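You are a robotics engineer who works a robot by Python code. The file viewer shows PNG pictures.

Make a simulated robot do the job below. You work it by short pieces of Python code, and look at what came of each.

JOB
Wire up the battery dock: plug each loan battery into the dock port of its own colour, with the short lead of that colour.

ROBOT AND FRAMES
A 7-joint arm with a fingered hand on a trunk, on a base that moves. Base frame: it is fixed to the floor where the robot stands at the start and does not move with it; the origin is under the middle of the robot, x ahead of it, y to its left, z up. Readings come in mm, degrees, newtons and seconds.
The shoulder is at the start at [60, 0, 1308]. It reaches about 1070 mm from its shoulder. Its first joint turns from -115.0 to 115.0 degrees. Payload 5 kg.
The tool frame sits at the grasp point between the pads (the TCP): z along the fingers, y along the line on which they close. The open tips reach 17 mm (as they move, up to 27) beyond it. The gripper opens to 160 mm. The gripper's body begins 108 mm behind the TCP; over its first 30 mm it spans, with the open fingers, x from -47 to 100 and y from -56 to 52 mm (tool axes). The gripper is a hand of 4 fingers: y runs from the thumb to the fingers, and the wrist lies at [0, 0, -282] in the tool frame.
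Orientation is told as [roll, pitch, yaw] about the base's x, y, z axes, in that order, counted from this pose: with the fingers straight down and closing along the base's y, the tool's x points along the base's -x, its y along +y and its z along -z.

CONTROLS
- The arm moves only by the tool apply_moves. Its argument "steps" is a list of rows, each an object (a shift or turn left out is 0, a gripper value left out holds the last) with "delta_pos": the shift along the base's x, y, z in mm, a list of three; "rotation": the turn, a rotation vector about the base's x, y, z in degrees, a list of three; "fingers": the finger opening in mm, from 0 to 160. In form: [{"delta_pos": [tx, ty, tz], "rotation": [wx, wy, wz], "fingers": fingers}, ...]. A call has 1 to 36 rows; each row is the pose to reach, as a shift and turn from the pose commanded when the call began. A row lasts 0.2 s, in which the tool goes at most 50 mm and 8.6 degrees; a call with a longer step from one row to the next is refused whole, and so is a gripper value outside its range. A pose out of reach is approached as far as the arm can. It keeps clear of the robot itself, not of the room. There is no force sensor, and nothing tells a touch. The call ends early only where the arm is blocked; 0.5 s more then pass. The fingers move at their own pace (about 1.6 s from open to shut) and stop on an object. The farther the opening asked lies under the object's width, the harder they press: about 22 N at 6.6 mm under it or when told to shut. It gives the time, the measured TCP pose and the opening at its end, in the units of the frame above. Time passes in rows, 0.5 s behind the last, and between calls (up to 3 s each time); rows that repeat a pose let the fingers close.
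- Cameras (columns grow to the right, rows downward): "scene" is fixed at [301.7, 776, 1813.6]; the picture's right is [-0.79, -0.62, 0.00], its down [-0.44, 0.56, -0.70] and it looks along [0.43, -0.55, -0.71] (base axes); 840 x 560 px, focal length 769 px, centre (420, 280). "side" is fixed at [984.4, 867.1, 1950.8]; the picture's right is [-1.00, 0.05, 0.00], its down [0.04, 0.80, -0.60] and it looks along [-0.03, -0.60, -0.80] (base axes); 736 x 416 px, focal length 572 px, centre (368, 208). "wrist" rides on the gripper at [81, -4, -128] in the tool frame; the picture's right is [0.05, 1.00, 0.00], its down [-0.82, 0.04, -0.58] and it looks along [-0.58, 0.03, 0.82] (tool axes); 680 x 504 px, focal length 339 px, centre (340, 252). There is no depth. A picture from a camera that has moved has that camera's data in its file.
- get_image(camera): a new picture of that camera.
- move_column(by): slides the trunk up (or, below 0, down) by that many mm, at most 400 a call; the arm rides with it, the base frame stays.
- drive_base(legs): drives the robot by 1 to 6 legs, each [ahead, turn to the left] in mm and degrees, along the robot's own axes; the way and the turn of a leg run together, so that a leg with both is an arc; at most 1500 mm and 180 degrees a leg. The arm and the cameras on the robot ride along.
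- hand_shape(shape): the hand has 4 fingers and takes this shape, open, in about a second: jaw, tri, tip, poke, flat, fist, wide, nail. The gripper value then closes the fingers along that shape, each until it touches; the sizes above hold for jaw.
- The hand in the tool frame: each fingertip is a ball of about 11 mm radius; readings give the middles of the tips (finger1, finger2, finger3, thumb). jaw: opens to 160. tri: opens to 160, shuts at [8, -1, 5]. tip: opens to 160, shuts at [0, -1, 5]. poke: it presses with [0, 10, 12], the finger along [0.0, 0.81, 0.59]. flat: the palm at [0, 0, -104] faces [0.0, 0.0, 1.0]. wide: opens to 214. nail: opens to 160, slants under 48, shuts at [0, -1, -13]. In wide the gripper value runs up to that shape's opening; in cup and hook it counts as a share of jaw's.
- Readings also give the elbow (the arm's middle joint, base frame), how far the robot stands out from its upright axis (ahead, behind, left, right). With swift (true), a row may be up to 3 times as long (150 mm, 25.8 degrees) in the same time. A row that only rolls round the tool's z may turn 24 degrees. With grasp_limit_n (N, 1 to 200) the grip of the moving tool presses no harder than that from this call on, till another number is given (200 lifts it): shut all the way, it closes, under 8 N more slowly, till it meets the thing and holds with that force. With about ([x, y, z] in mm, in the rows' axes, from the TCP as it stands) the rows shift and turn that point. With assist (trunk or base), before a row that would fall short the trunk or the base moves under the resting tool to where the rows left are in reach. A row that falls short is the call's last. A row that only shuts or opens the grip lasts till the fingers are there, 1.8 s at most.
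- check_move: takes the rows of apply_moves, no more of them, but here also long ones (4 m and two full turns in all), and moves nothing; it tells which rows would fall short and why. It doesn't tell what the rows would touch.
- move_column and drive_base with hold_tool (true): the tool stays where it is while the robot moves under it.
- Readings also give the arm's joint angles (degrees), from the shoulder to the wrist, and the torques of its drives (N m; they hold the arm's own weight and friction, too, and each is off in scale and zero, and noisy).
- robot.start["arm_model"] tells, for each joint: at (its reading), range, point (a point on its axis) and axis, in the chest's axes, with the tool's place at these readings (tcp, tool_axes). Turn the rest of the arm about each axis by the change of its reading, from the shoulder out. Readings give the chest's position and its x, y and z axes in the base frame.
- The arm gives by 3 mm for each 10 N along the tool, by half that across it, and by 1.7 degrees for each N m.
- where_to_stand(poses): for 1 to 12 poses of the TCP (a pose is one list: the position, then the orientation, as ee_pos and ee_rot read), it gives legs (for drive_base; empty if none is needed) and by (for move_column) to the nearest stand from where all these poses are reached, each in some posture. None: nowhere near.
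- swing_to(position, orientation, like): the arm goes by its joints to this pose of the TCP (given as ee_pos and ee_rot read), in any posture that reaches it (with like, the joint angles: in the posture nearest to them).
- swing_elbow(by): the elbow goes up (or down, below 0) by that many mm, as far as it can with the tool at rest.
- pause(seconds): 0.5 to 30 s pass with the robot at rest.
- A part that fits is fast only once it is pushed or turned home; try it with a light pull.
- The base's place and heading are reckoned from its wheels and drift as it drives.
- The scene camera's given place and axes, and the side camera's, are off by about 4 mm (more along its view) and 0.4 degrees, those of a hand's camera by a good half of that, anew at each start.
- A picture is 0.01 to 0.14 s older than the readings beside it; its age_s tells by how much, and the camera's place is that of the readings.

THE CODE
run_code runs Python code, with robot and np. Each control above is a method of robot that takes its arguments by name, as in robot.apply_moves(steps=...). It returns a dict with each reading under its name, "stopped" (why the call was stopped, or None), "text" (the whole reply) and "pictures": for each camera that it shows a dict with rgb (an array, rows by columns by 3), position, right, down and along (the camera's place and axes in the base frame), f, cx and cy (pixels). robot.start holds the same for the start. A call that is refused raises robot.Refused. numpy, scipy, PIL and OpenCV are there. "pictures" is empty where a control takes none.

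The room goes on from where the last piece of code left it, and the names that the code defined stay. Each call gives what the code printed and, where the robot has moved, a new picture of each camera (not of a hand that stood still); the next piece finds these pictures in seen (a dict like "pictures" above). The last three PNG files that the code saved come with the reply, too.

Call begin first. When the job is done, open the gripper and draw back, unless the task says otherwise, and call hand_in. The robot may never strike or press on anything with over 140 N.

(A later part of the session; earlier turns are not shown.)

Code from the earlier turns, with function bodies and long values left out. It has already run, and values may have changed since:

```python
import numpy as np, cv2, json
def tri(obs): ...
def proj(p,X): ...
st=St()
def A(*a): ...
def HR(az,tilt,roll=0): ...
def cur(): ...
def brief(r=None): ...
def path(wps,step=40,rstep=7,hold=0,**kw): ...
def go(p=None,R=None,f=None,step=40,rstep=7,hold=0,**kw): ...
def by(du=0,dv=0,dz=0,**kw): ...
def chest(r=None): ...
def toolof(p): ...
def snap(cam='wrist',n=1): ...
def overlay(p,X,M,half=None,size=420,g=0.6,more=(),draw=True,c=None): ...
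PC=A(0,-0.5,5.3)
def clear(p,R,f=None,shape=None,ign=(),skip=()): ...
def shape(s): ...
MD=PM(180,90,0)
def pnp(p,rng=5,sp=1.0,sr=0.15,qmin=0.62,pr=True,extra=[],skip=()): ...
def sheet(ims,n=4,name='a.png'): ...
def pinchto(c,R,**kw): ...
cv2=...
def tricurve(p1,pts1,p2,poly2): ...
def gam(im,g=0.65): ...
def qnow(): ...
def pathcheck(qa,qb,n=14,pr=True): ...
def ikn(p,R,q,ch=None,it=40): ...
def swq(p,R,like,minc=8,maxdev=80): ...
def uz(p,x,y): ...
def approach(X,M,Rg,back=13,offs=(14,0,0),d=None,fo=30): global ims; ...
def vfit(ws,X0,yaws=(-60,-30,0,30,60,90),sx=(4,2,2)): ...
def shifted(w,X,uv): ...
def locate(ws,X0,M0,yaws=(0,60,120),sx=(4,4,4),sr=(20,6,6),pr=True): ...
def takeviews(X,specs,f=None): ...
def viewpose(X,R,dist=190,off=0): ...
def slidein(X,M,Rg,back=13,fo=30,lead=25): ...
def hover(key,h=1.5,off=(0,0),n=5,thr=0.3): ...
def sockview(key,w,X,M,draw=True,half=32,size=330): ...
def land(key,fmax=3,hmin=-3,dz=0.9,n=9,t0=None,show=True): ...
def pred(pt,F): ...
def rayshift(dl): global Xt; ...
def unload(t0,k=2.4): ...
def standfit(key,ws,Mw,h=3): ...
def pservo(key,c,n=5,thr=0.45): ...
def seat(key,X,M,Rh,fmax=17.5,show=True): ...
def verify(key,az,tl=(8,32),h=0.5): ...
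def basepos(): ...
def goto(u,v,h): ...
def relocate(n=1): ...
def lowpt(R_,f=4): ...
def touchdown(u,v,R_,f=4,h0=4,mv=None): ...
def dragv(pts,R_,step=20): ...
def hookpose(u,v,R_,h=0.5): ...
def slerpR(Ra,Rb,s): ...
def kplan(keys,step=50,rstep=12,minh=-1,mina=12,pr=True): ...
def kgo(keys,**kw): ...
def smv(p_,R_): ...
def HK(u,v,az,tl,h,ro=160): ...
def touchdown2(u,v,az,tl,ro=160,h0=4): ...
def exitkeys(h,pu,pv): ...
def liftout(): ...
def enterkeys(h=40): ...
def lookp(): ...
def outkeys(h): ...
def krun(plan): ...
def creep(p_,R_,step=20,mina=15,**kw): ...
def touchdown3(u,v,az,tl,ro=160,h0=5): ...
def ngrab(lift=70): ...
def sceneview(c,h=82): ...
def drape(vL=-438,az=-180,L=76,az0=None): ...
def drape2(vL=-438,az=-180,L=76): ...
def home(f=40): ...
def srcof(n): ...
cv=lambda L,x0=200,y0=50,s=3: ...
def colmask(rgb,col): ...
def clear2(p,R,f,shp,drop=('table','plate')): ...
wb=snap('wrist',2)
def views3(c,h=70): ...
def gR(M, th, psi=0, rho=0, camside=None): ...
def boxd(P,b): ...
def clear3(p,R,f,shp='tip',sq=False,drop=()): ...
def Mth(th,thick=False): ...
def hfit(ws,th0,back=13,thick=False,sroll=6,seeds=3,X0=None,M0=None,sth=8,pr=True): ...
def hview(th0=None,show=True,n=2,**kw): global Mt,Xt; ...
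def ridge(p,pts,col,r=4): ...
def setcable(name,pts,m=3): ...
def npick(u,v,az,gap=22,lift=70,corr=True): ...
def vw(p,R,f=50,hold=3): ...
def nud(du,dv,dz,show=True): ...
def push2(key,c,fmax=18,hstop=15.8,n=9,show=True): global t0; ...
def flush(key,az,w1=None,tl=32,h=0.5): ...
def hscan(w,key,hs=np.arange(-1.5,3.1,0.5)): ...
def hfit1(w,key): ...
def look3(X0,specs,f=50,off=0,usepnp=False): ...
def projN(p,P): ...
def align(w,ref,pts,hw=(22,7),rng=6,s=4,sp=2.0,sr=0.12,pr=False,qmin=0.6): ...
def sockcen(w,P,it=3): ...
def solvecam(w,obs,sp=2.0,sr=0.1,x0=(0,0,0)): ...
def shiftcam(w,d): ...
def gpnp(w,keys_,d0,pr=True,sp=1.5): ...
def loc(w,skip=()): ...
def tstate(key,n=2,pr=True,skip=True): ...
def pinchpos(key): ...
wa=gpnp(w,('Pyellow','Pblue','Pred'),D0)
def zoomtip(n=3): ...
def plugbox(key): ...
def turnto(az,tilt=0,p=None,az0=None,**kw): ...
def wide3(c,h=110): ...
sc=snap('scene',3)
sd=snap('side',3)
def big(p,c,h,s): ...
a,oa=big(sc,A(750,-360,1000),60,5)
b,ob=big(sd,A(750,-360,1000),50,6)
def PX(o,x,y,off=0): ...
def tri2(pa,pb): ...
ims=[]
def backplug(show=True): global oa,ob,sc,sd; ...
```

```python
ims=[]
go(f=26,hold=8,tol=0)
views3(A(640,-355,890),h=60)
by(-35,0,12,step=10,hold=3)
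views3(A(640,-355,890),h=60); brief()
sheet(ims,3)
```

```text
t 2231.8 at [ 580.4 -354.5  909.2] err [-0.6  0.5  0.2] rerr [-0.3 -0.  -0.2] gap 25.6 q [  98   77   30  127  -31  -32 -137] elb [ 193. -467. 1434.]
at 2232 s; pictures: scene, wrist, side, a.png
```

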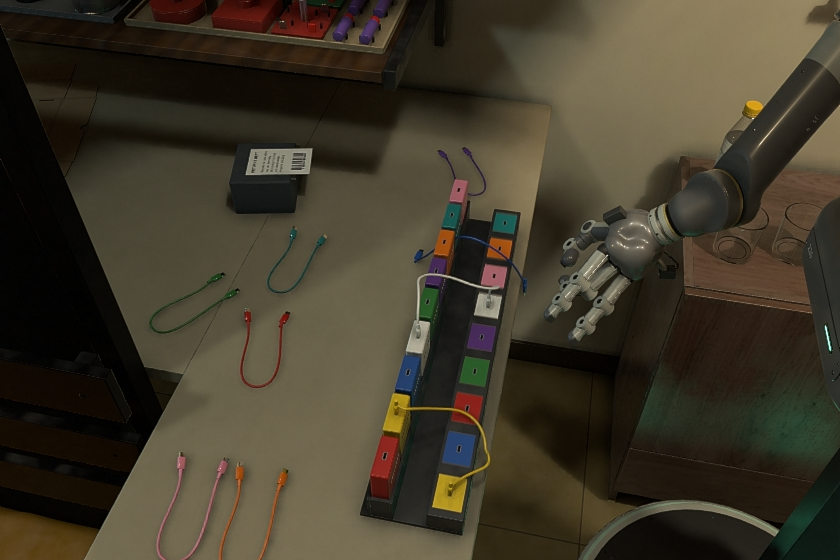

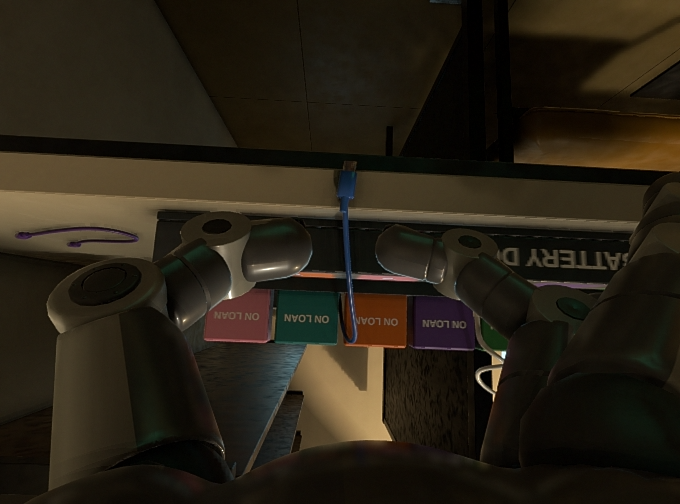

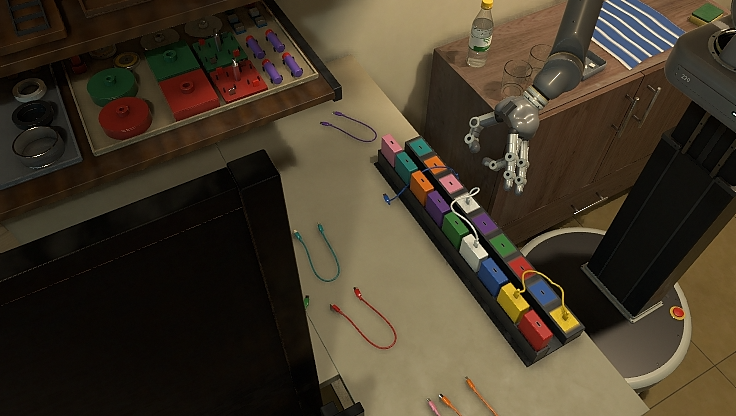

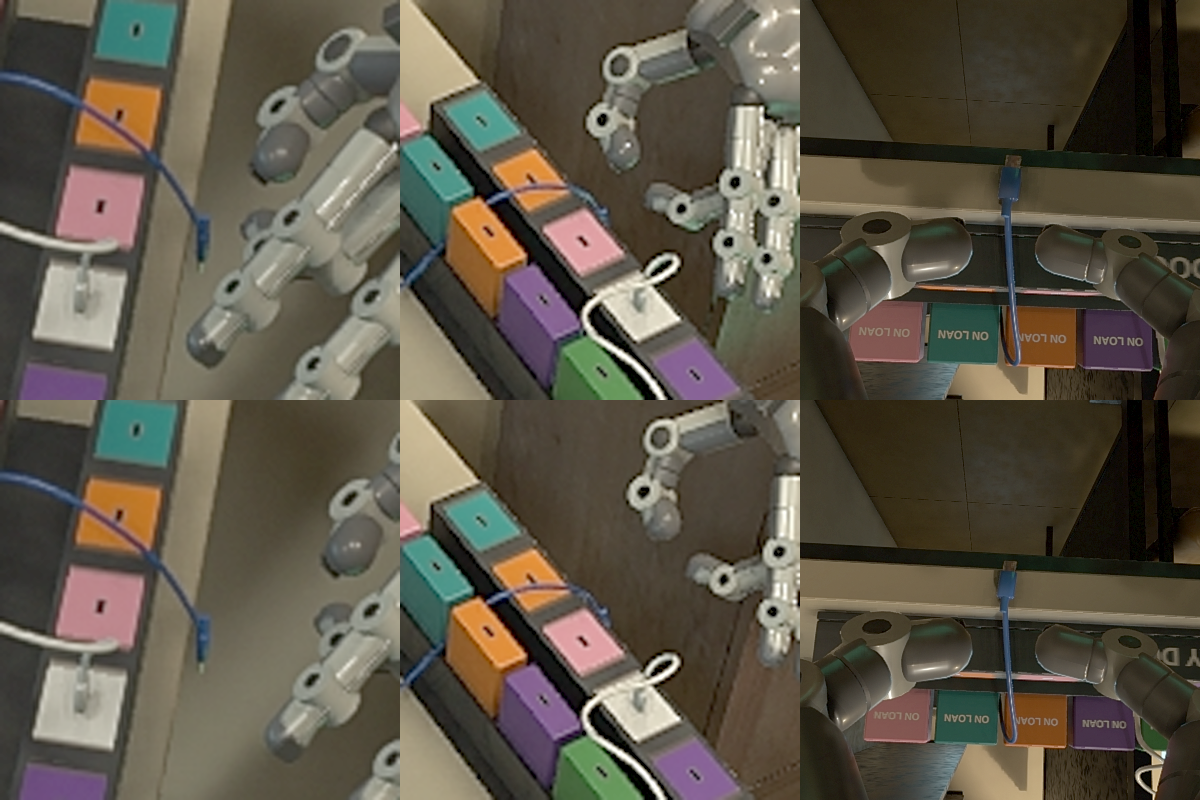

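```python
ims=[]
w0=snap('wrist',2); w0['mask']=None
go(A(565,-350,925),HR(0,40))
shape('tip'); go(f=50,hold=3)
swq(A(575,-350,915),HR(0,35),[35,65,0,132,0,-45,-110],maxdev=100)
Xg=A(632,-350,858)
ws=look3(Xg,[(35,35,190),(-30,35,190)],usepnp=True)
sc=snap('scene',2)
print(tri([(w0,349,173)]+[(sc,526,290)]))
for w_ in [w0]+ws:
    c_=proj(w_,Xg); x,y=int(c_[0]),int(c_[1]); print(x,y,w_.get('good'))
    ims.append(gam(cv2.resize(w_['rgb'][y-50:y+50,x-50:x+50],(400,400),interpolation=cv2.INTER_CUBIC)))
sheet(ims,3)
```

```text
path: hand (58.2, 'f2nail', 'table', np.float64(1.0)) arm (167.6, 18, 'bottle') dev 16
t 2240.1 at [ 575.9 -349.7  915.2] err [0.9 0.3 0.2] rerr [-0.1 -0.1 -0.2] gap 49.9 q [ 60  60   4 130 -33 -44 -95] elb [ 408. -387. 1539.] 
skip -30 35 (-22.8, 'f3', 'bar')
(array([ 634.48, -350.21,  858.2 ]), [0.28, 0.28])
349 170 None
341 227 1
at 2242 s; pictures: scene, wrist, side, a.png
```

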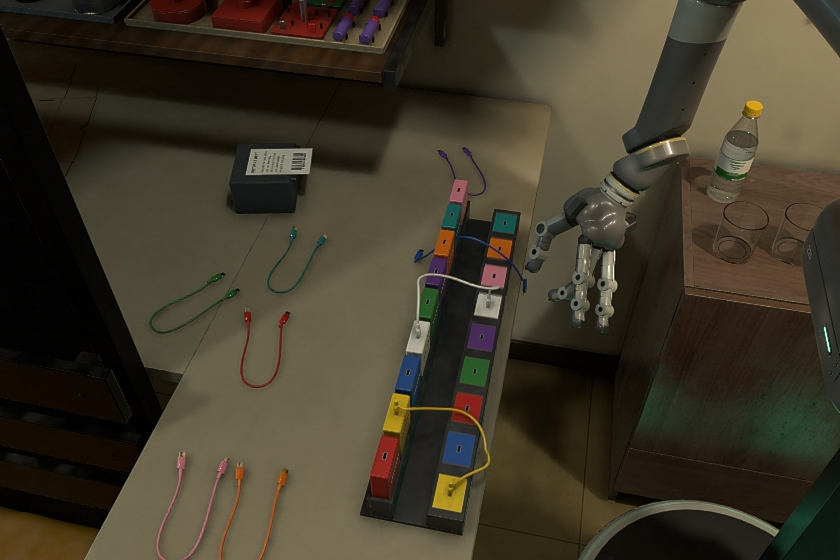

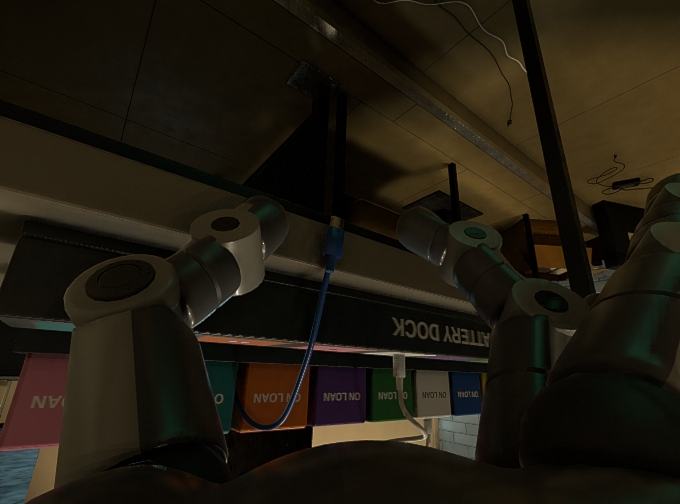

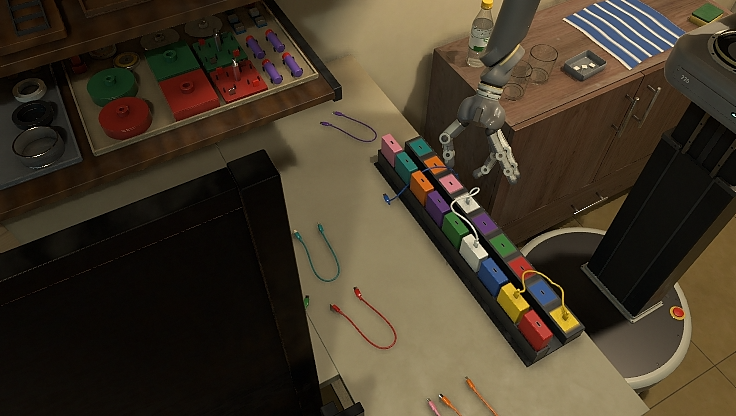

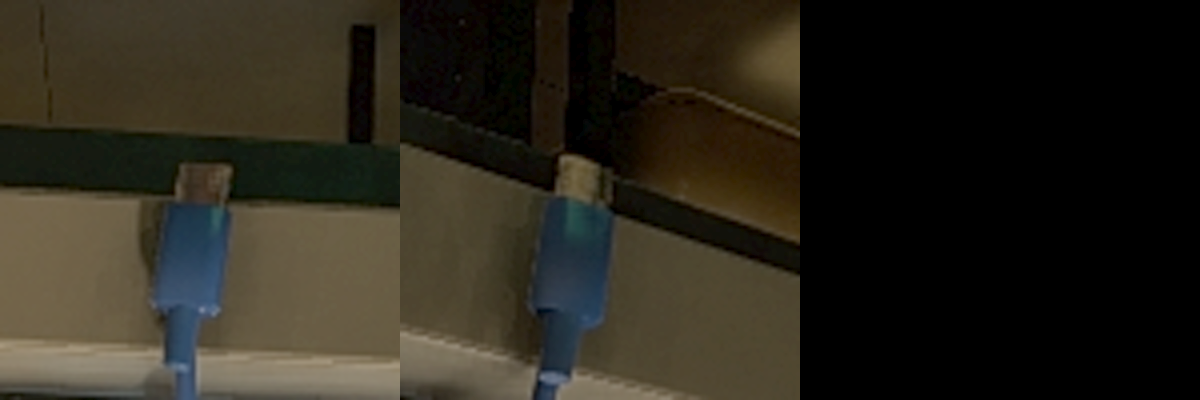

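```python
ims=[]
X,M,w2_=locate([w0]+ws,A(634.5,-350,858),MD,yaws=(0,20,-20),sx=(2,2,2))
for w_ in w2_: ims.append(overlay(w_,X,M,size=400))
sheet(ims,3)
for az in (5,10,15,20,30,60,75,90):
    print(az,[(tl,)+clear(X-M[:,0]*13-HR(az,tl)@PC,HR(az,tl),20,'tip')[:2] for tl in (5,15,25,35)])
```

```text
locate s 0.66 X [ 636.3 -350.6  857.9] lean [ 6.3 -4.4] yaw 1.5 ray res [0.11, 0.11] alt yaw [' 1.5', ' 1.5']
5 [(5, -6.1, 'th'), (15, -6.0, 'th'), (25, -5.8, 'th'), (35, -7.4, 'thnail')]
10 [(5, -8.1, 'th'), (15, -7.9, 'th'), (25, -7.8, 'th'), (35, -9.1, 'thnail')]
15 [(5, -10.1, 'th'), (15, -9.8, 'th'), (25, -9.7, 'th'), (35, -10.7, 'thnail')]
20 [(5, -11.8, 'th'), (15, -11.7, 'th'), (25, -11.5, 'th'), (35, -12.2, 'thnail')]
30 [(5, -15.4, 'th'), (15, -15.2, 'th'), (25, -15.1, 'th'), (35, -15.0, 'th')]
60 [(5, -19.2, 'th'), (15, -19.3, 'th'), (25, -19.3, 'th'), (35, -19.4, 'th')]
75 [(5, -23.0, 'th'), (15, -21.5, 'th'), (25, -21.8, 'th'), (35, -23.7, 'th')]
90 [(5, -25.1, 'th'), (15, -25.1, 'th'), (25, -25.1, 'th'), (35, -25.5, 'th')]
at 2242 s; pictures: a.png
```

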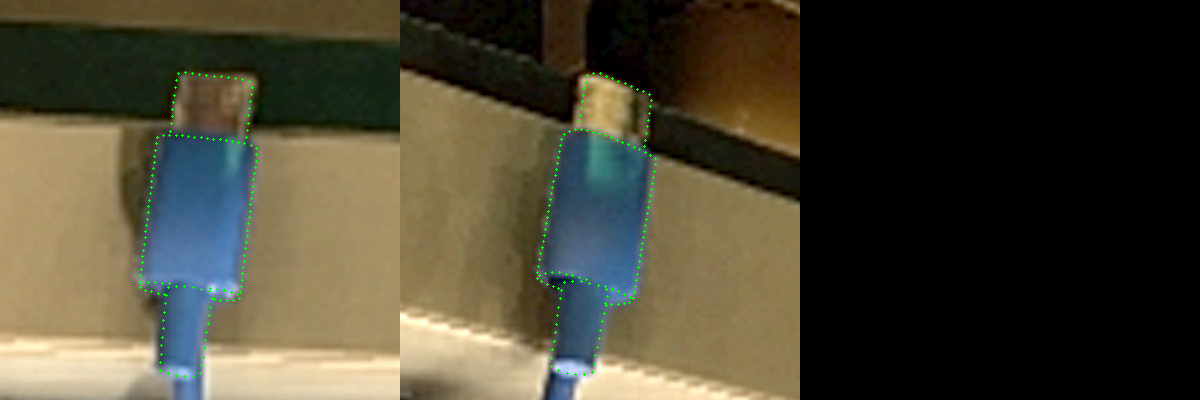

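```python
def onv(p,x,y,v):
    d=p['along']+(x-p['cx'])/p['f']*p['right']+(y-p['cy'])/p['f']*p['down']; return p['position']+d*(v-p['position'][1])/d[1]
for x,y in [(331,262),(320,310),(305,365),(290,410),(270,428),(250,422),(237,402)]:
    print(np.round(onv(ws[0],x,y,-347)))
for x,y in [(525,279),(510,260),(490,247),(470,237),(458,236),(437,247),(420,256)]:
    print('sc',np.round(onv(sc,x,y,-347)))
```

```text
[ 646. -347.  874.]
[ 655. -347.  901.]
[ 667. -347.  931.]
[ 681. -347.  956.]
[ 704. -347.  968.]
[ 734. -347.  968.]
[ 762. -347.  958.]
sc [ 638. -347.  887.]
sc [ 667. -347.  926.]
sc [ 702. -347.  949.]
sc [ 736. -347.  965.]
sc [ 755. -347.  964.]
sc [ 790. -347.  932.]
sc [ 819. -347.  906.]
at 2242 s; pictures: none, as the robot has not moved
```

```python
ims=[]
go(A(590,-350,1000),HR(10,20),f=30); go(A(680,-340,1090),HR(0,5)); brief()
swq(A(715,-345,1090),HR(0,0),[35,35,0,112,0,30,-125],maxdev=100)
turnto(-180)
pinchto(A(715,-347,1010),HR(-180,0),f=24,hold=3); brief()
wa=pnp(snap('wrist',2))
pinchto(A(715,-347,1010),HR(-150,0),hold=3)
wb=pnp(snap('wrist',2))
sheet([gam(np.asarray(wa['rgb'])[0:330,140:540]),gam(np.asarray(wb['rgb'])[0:330,140:540])],2)
```

```text
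t 2245.2 at [ 678.4 -339.1 1089.6] err [-1.6  0.9 -0.4] rerr [-0.1  0.2 -0.3] gap 29.4 q [   5   39  -32  112 -129  -42   37] elb [ 491. -124. 1660.] 
path: hand (63.2, 'th', 'shelf', np.float64(0.38)) arm (159.2, 18, 'shelf') dev 153
Traceback (most recent call last):
  File "code325", line 3, in <module>
    swq(A(715,-345,1090),HR(0,0),[35,35,0,112,0,30,-125],maxdev=100)
    ~~~^^^^^^^^^^^^^^^^^^^^^^^^^^^^^^^^^^^^^^^^^^^^^^^^^^^^^^^^^^^^^
  File "code109", line 24, in swq
    if h<minc or a<minc or d>maxdev: raise RuntimeError('path %s'%np.round(q))
                                     ^^^^^^^^^^^^^^^^^^^^^^^^^^^^^^^^^^^^^^^^^
RuntimeError: path [  28.   40.   -1.  101.  -11.   45. -131.]
at 2245 s; pictures: scene, wrist, side
```

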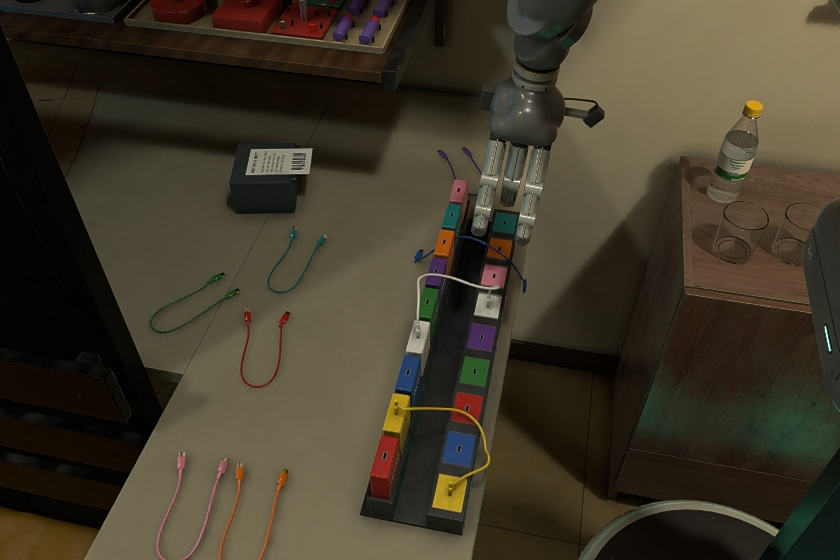

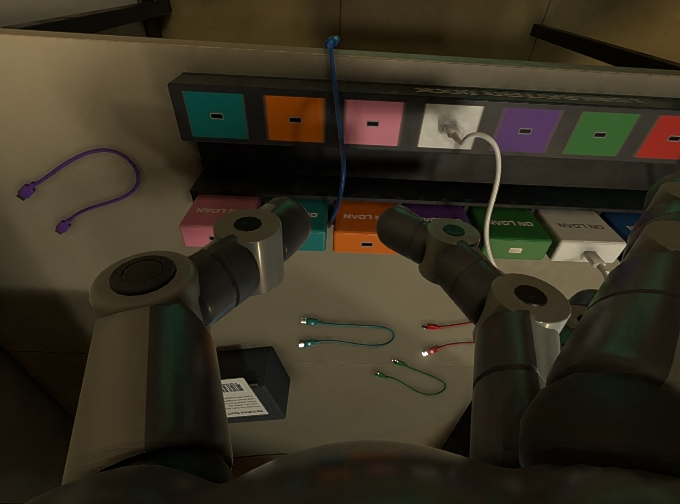

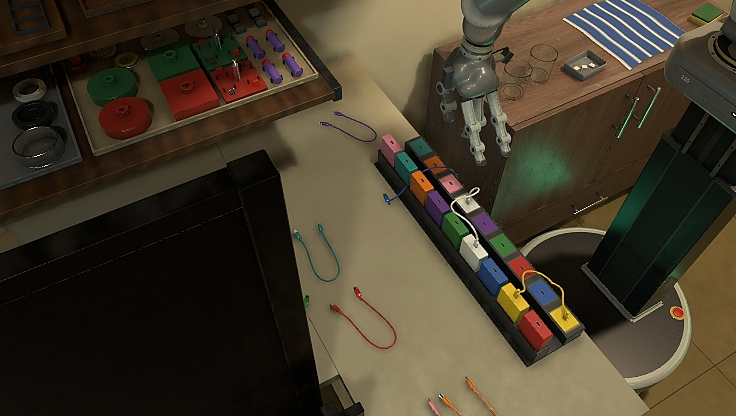

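```python
def posbranch(p=None,az=0):
    q=qnow()
    if q[5]>5 and abs(q[4])<70: return
    p0=cur()[0]; p=A(700,float(np.clip(p0[1],-300,0)),1120) if p is None else p
    ch=chest()[0]; j1=-np.degrees(np.arctan2(p[1]-ch[1],p[0]-ch[0]-60))
    best=None
    for tl in (10,15,20,25,30):
        qa,e=ikn(p,HR(az,tl),q)
        qb,e2=ikn(p,HR(az,tl),A(j1,30,0,120,0,15,-90-j1-az))
        if e>0.01 or e2>0.01 or qb[5]<2: continue
        h,a,d=pathcheck(qa,qb,pr=False)
        if best is None or d<best[0]: best=(d,tl,qa,qb)
    d,tl,qa,qb=best; print('posbranch tilt',tl,'dev',round(d),np.round(qa),np.round(qb))
    swq(p,HR(az,tl),qa,maxdev=120); swq(p,HR(az,tl),qb,maxdev=140)
posbranch()
ims=[]
go(A(715,-345,1090),HR(0,0))
turnto(-180)
pinchto(A(715,-347,1010),HR(-180,0),f=24,hold=3); brief()
wa=pnp(snap('wrist',2))
pinchto(A(715,-347,1010),HR(-150,0),hold=3)
wb=pnp(snap('wrist',2))
sheet([gam(np.asarray(wa['rgb'])[0:330,140:540]),gam(np.asarray(wb['rgb'])[0:330,140:540])],2)
```

```text
posbranch tilt 25 dev 41 [  25.   27.   -8.  127. -100.  -20.   -8.] [  57.   29.   28.  127.    5.    6. -133.]
path: hand (90.8, 'f3', 'archW5', np.float64(0.0)) arm (213.3, 18, 'shelf') dev 14
t 2247.1 at [ 700.7 -299.  1119.1] err [ 0.7  1.  -0.9] rerr [-0.1 -0.   0. ] gap 29.4 q [ 24  27  -9 127 -99 -20  -8] elb [ 415. -168. 1707.] 
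path: hand (98.9, 'f1', 'archW5', np.float64(0.46)) arm (297.4, 18, 'shelf') dev 40
t 2251.1 at [ 701.  -299.6 1119.5] err [ 1.   0.4 -0.5] rerr [ 0.1  0.1 -0.2] gap 29.4 q [  57   29   28  127    3    6 -130] elb [ 362. -253. 1703.] 
every row is in reach
every row is in reach
t 2259.4 at [ 718.2 -350.4 1016. ] err [ 3.2 -2.9  0.7] rerr [-0.1  0.  -0.1] gap 23.3 q [  2  56 -36  99  34  48  14] elb [ 564. -111. 1573.] 
pnp [-0.11 -0.74 -0.17  0.06 -0.23  0.06] n 7 good 7 med 0.02
pnp [ 0.86 -0.03 -0.58  0.07 -0.06 -0.06] n 6 good 6 med 0.03
at 2261 s; pictures: scene, wrist, side, a.png
```

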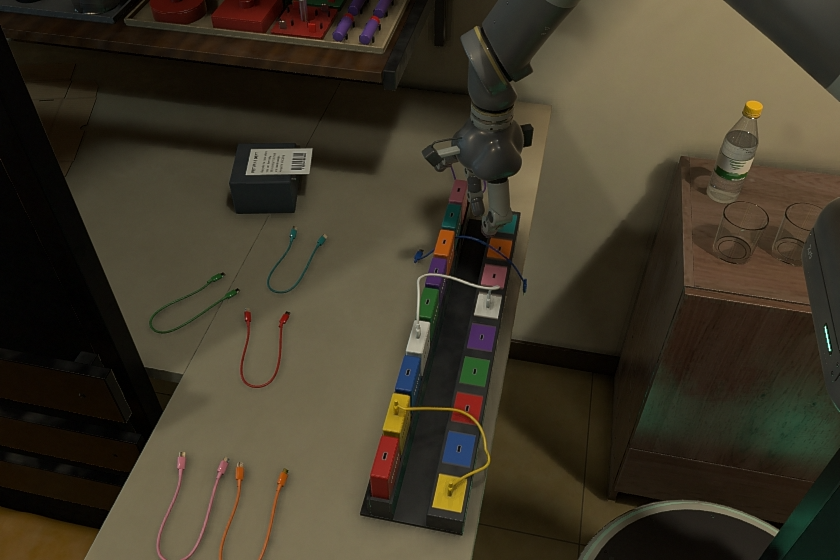

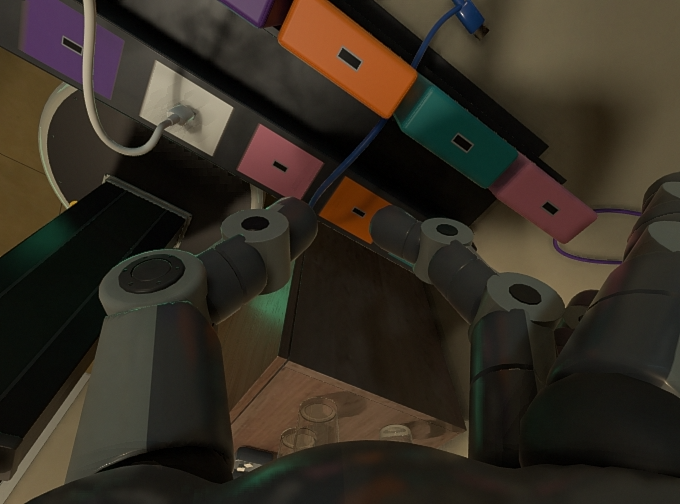

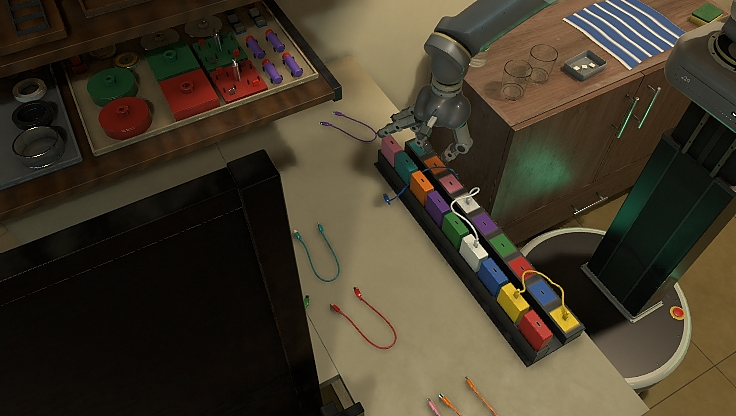

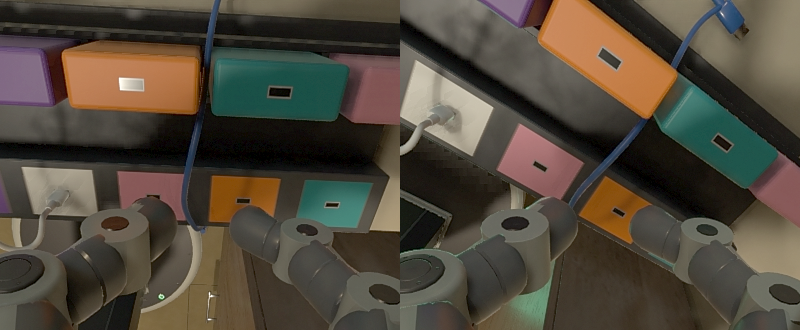

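```python
p1=ridge(wa,np.array([(340,120),(335,135),(331,150),(328,165),(327,180),(327,195),(328,210)],float),'blue')
p2=ridge(wb,np.array([(385,122),(372,136),(360,150),(347,163),(335,177),(325,190),(315,203)],float),'blue')
print(p1,p2)
print(np.round(np.array(tricurve(wa,p1,wb,p2),dtype=object).tolist()[0],1) if False else tricurve(wa,p1,wb,p2))
```

```text
[[340.   120.  ]
 [337.   135.6 ]
 [332.43 150.33]
 [328.52 165.07]
 [326.   179.97]
 [327.   195.  ]
 [328.   210.  ]] [[383.52 120.62]
 [371.97 135.97]
 [359.99 149.99]
 [346.42 162.46]
 [333.31 175.62]
 [325.   190.  ]
 [313.02 201.48]]
[340. 120.] [ 754.5 -345.   961.8] 0.0
[337.  135.6] [ 747.5 -343.8  965.3] 0.02
[332.43 150.33] [ 741.4 -341.7  970.6] 0.0
[328.52 165.07] [ 733.5 -339.9  970.6] 0.01
[326.   179.97] [ 723.8 -338.7  967.7] 0.02
[327. 195.] [ 712.4 -339.4  962.7] 0.01
[328. 210.] [ 698.  -340.1  953.9] 0.04
[[ 754.47 -345.01  961.81]
 [ 747.53 -343.79  965.34]
 [ 741.44 -341.74  970.6 ]
 [ 733.48 -339.95  970.64]
 [ 723.82 -338.75  967.74]
 [ 712.43 -339.42  962.72]
 [ 697.99 -340.12  953.92]]
at 2261 s; pictures: none, as the robot has not moved
```

```python
ims=[]
pinchto(A(716,-339,1000),HR(-180,0),f=22)
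pinchto(A(716,-339,963.5),HR(-180,0),hold=3,step=12,tol=0)
w=pnp(snap('wrist',2)); tp,tR=toolof(w); e=A(716,-339,963.5)-(tp+tR@PC); print(e)
by(*np.clip(e,-3,3),hold=2,tol=0)
go(f=0,hold=5,tol=0,grasp_limit_n=4); go(f=0,hold=2,tol=0,grasp_limit_n=9); print(st.r['finger_gap'])
by(0,0,70,step=12,hold=4)
views3(A(740,-350,990),h=70)
sheet(ims,3)
```

```text
pnp [ 0.78 -0.14 -0.45  0.09 -0.1  -0.1 ] n 4 good 4 med 0.04
[-0.84 -0.05  0.61]
0.1
at 2270 s; pictures: scene, wrist, side, a.png
```

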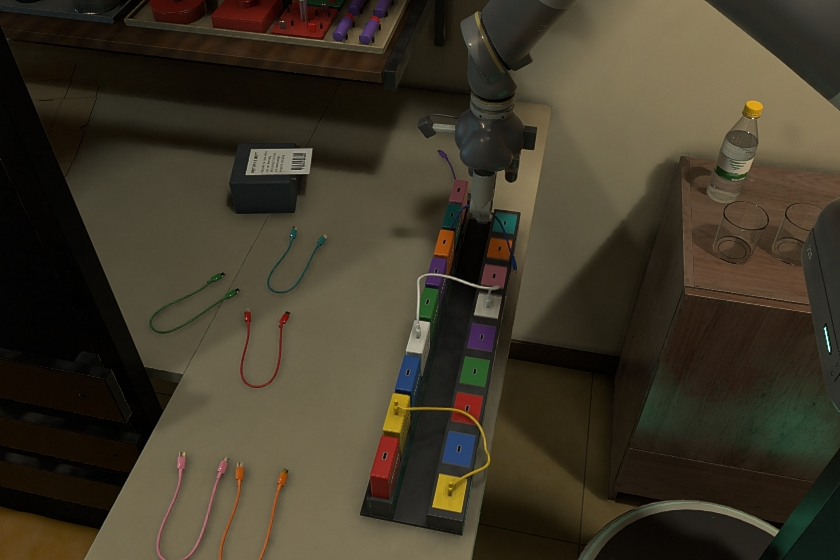

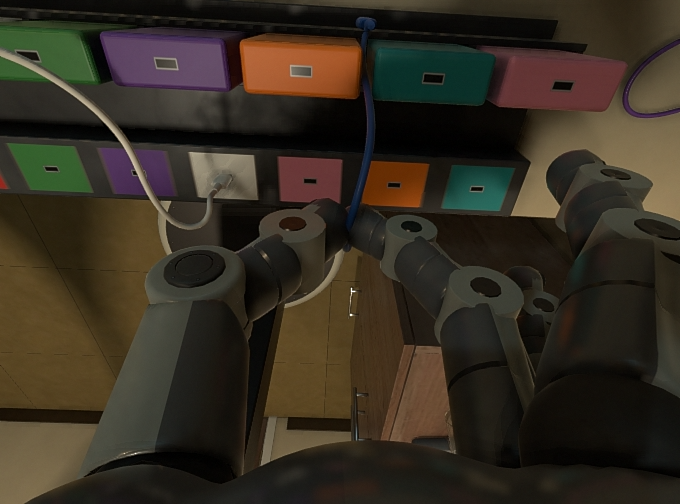

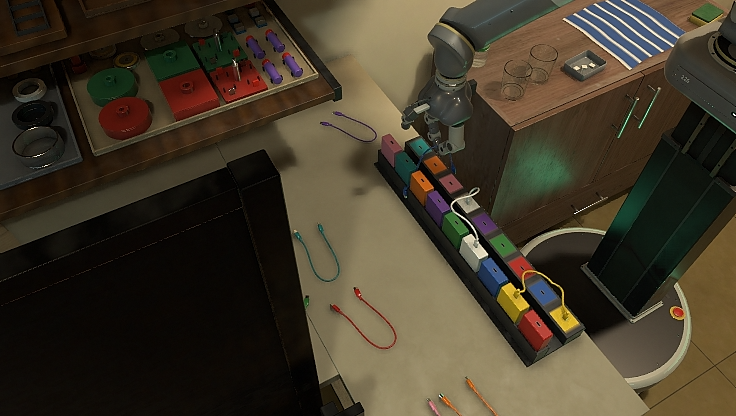

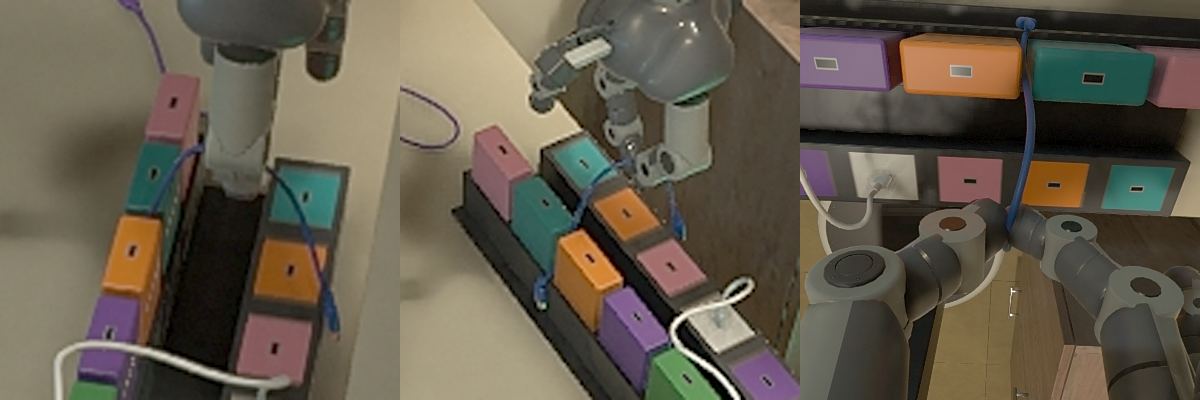

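```python
ims=[]
R_=HR(-180,0)
pinchto(A(730,-339,1112),R_,step=15,hold=2)
pinchto(A(738,-372,1112),R_,step=10,hold=4)
pinchto(A(738,-372,1045),R_,step=12,hold=2)
pinchto(A(716,-372,1030),R_,step=10,hold=2)
views3(A(750,-375,970),h=70)
pinchto(A(714,-372,985),R_,step=10,hold=3)
views3(A(750,-375,970),h=70)
sheet(ims,3)
```

```text
at 2279 s; pictures: scene, wrist, side, a.png
```

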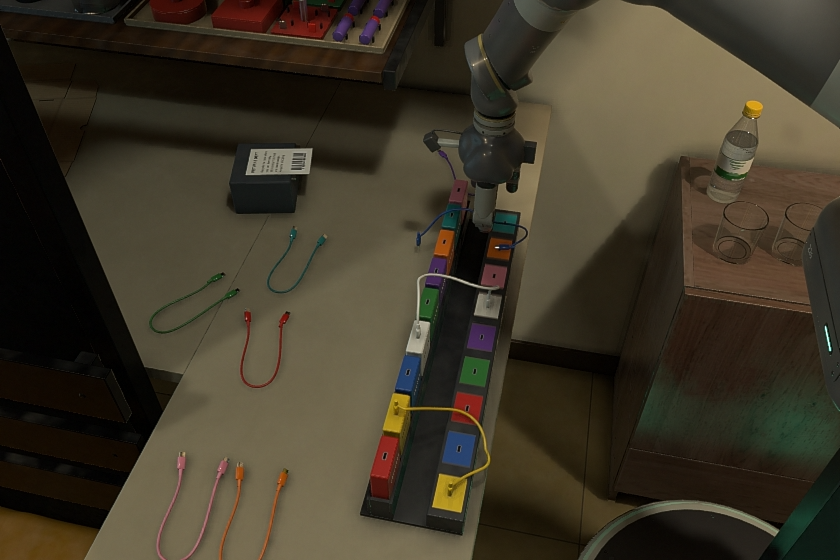

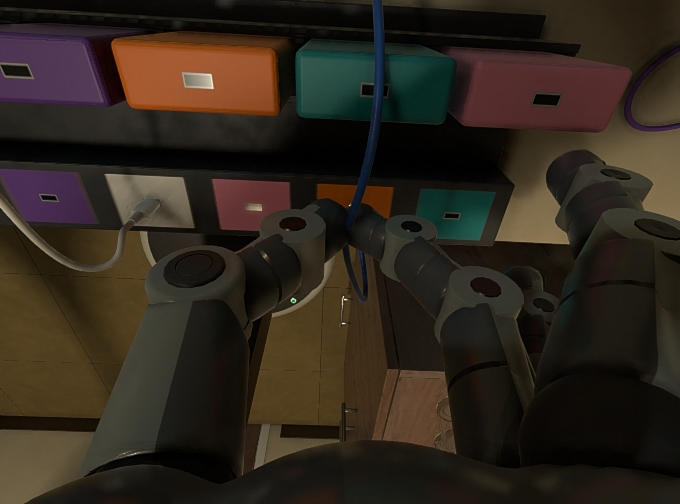

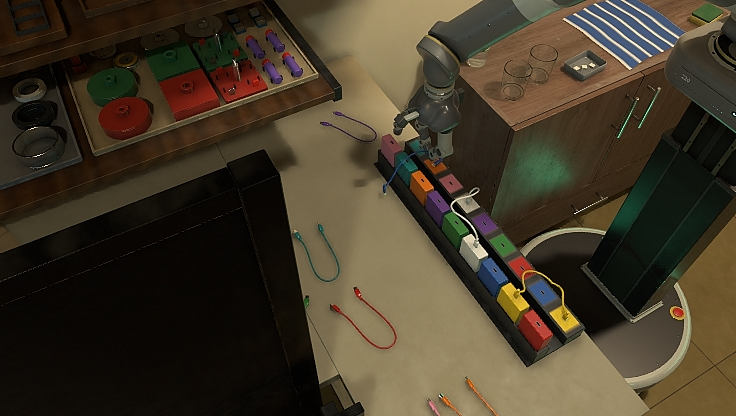

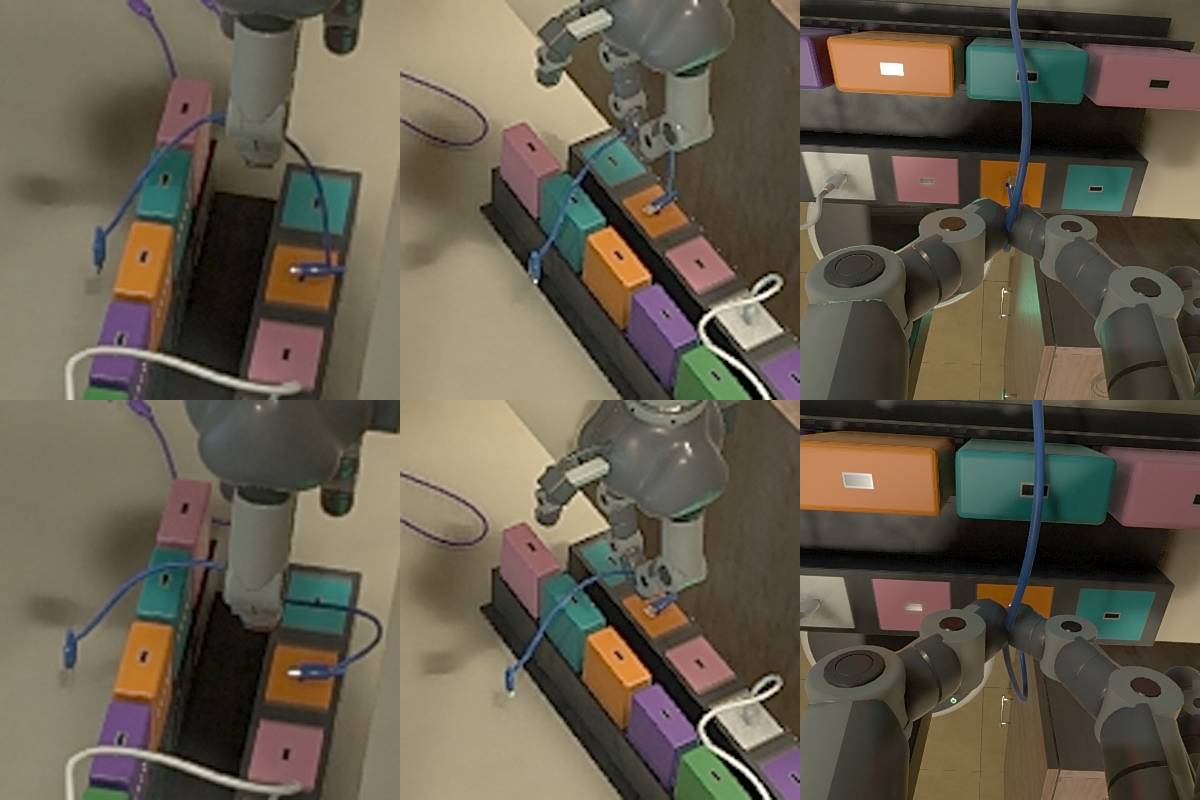

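```python
ims=[]
pinchto(A(705,-372,1062),R_,step=12,hold=2)
pinchto(A(692,-372,1055),R_,step=10,hold=3)
views3(A(750,-375,970),h=70)
pinchto(A(690,-372,1015),R_,step=8,hold=2)
pinchto(A(708,-372,985),R_,step=8,hold=3)
views3(A(750,-375,970),h=70)
sheet(ims,3)
```

```text
at 2287 s; pictures: scene, wrist, side, a.png
```

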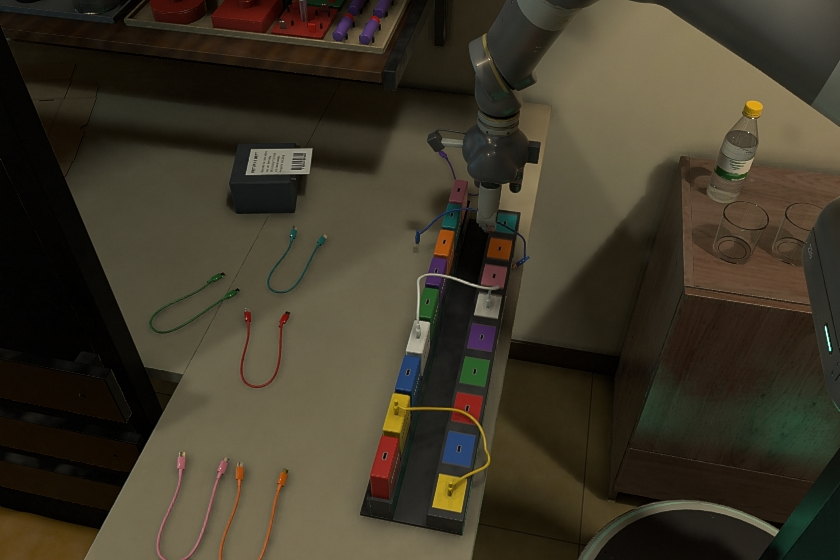

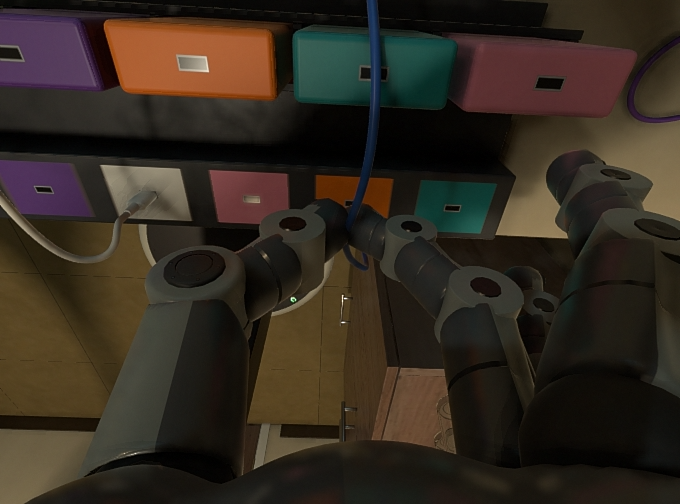

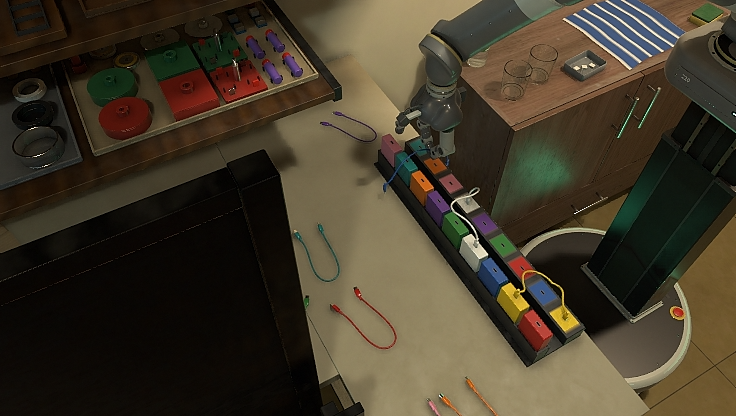

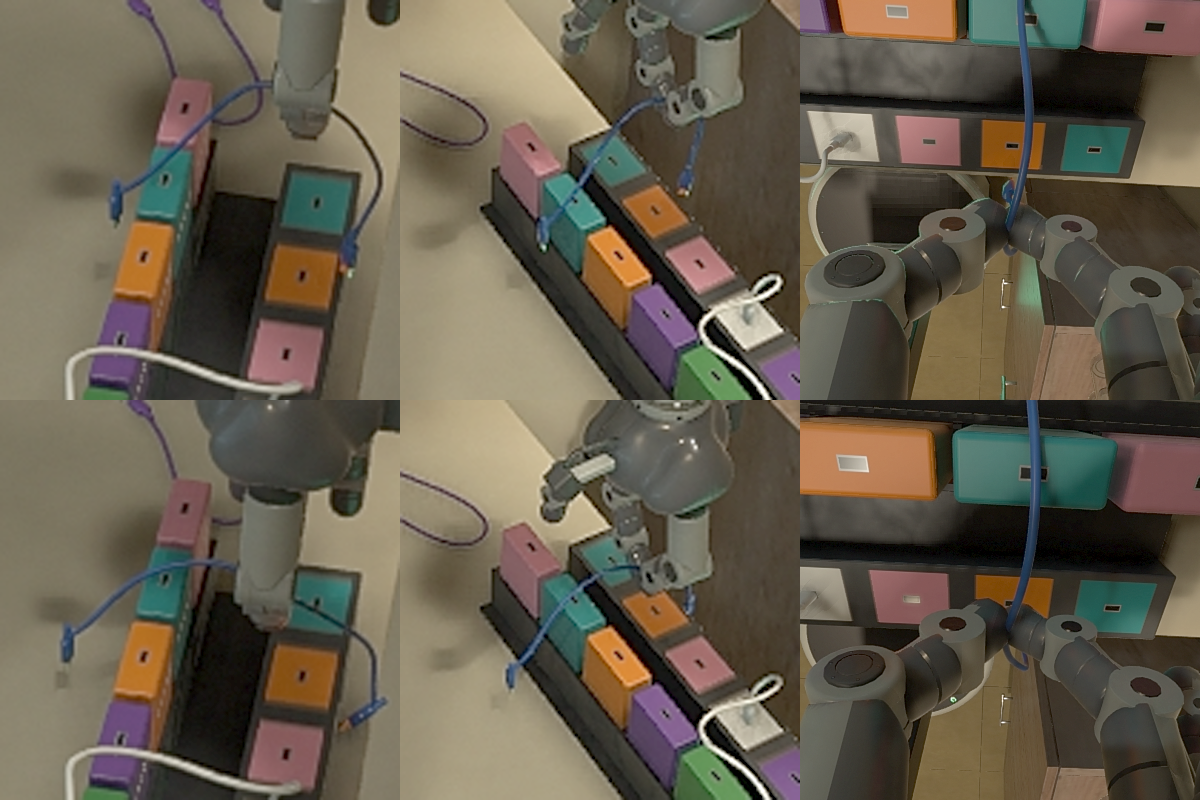

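```python
ims=[]
pinchto(A(708,-372,978),R_,step=8,hold=2)
go(f=24,hold=6)
by(0,0,70,step=15,hold=2)
backplug(); sheet(ims,2)
```

```text
at 2292 s; pictures: scene, wrist, side, a.png
```

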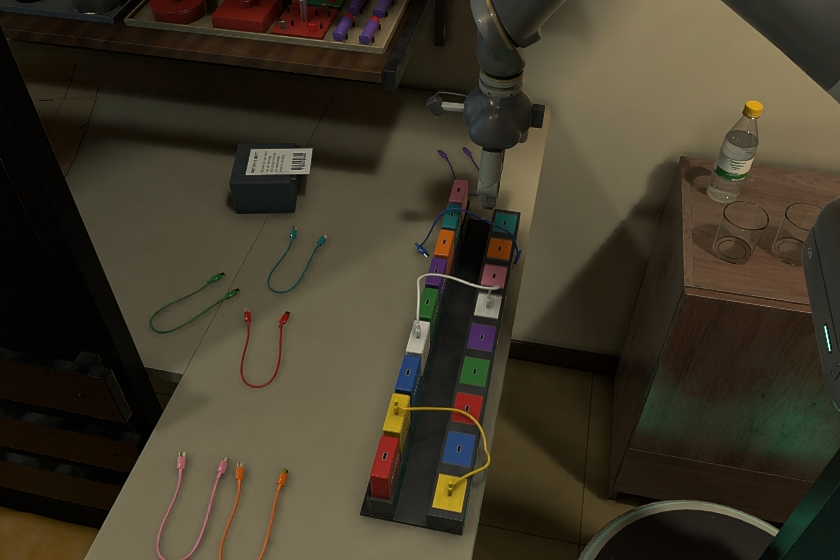

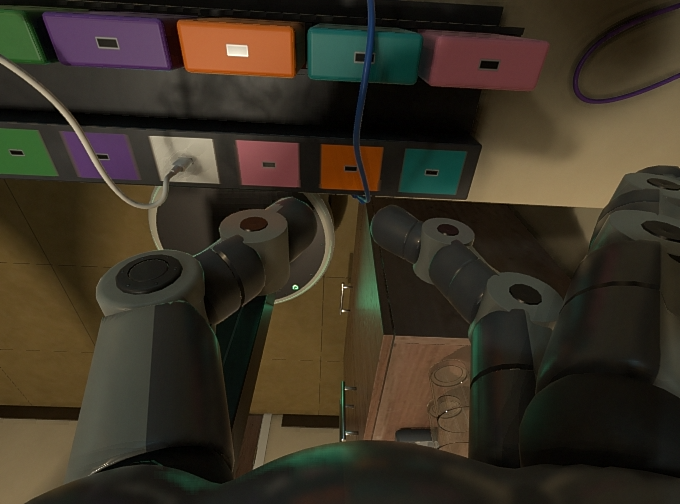

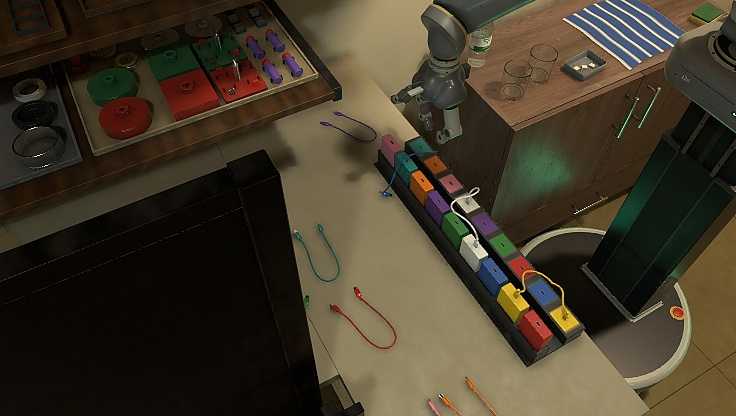

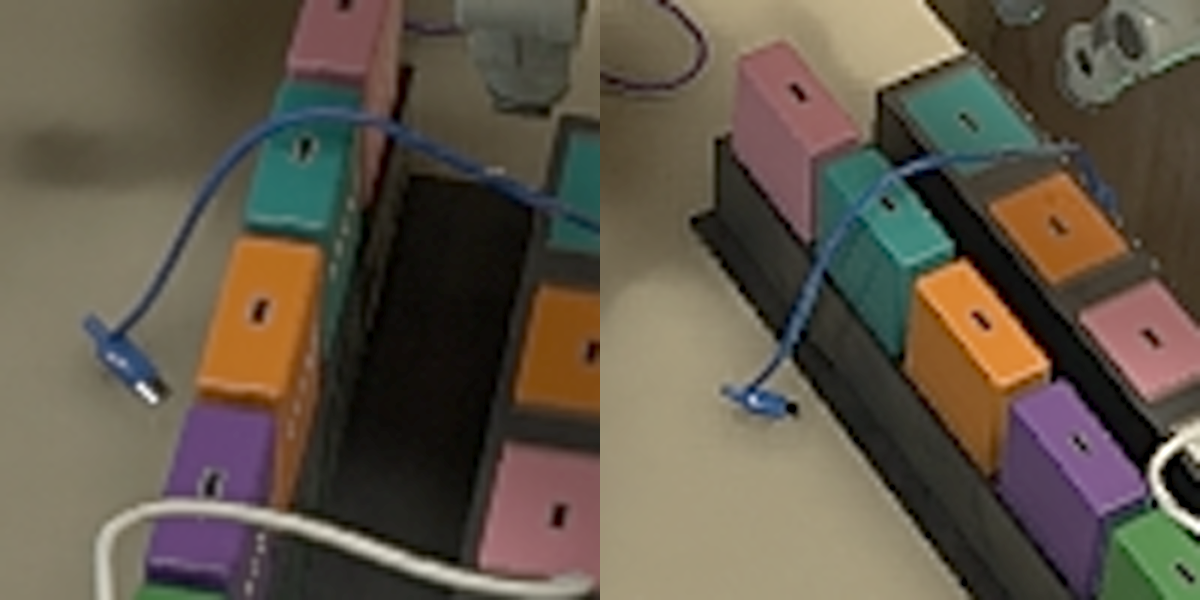

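```python
def trace(p,col,box=None,minlen=20):
    from skimage.morphology import skeletonize
    m=colmask(p['rgb'],col)
    return m
try:
    import skimage; print('skimage ok')
except Exception as e: print(e)
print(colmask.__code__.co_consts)
ims=[]
wa=pnp(snap('wrist',2))
pinchto(A(712,-372,1040),HR(-140,0),hold=3)
wb=pnp(snap('wrist',2))
sheet([gam(np.asarray(wa['rgb'])[0:330,140:540]),gam(np.asarray(wb['rgb'])[0:330,140:540])],2)
```

```text
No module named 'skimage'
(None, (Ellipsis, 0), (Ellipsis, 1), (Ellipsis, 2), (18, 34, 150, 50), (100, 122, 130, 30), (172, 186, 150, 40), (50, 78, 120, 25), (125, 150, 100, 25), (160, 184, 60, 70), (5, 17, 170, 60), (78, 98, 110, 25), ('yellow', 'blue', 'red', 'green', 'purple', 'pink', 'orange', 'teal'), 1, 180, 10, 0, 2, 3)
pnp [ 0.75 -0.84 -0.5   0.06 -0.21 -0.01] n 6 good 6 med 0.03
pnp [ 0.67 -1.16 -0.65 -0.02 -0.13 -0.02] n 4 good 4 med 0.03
at 2294 s; pictures: scene, wrist, side, a.png
```

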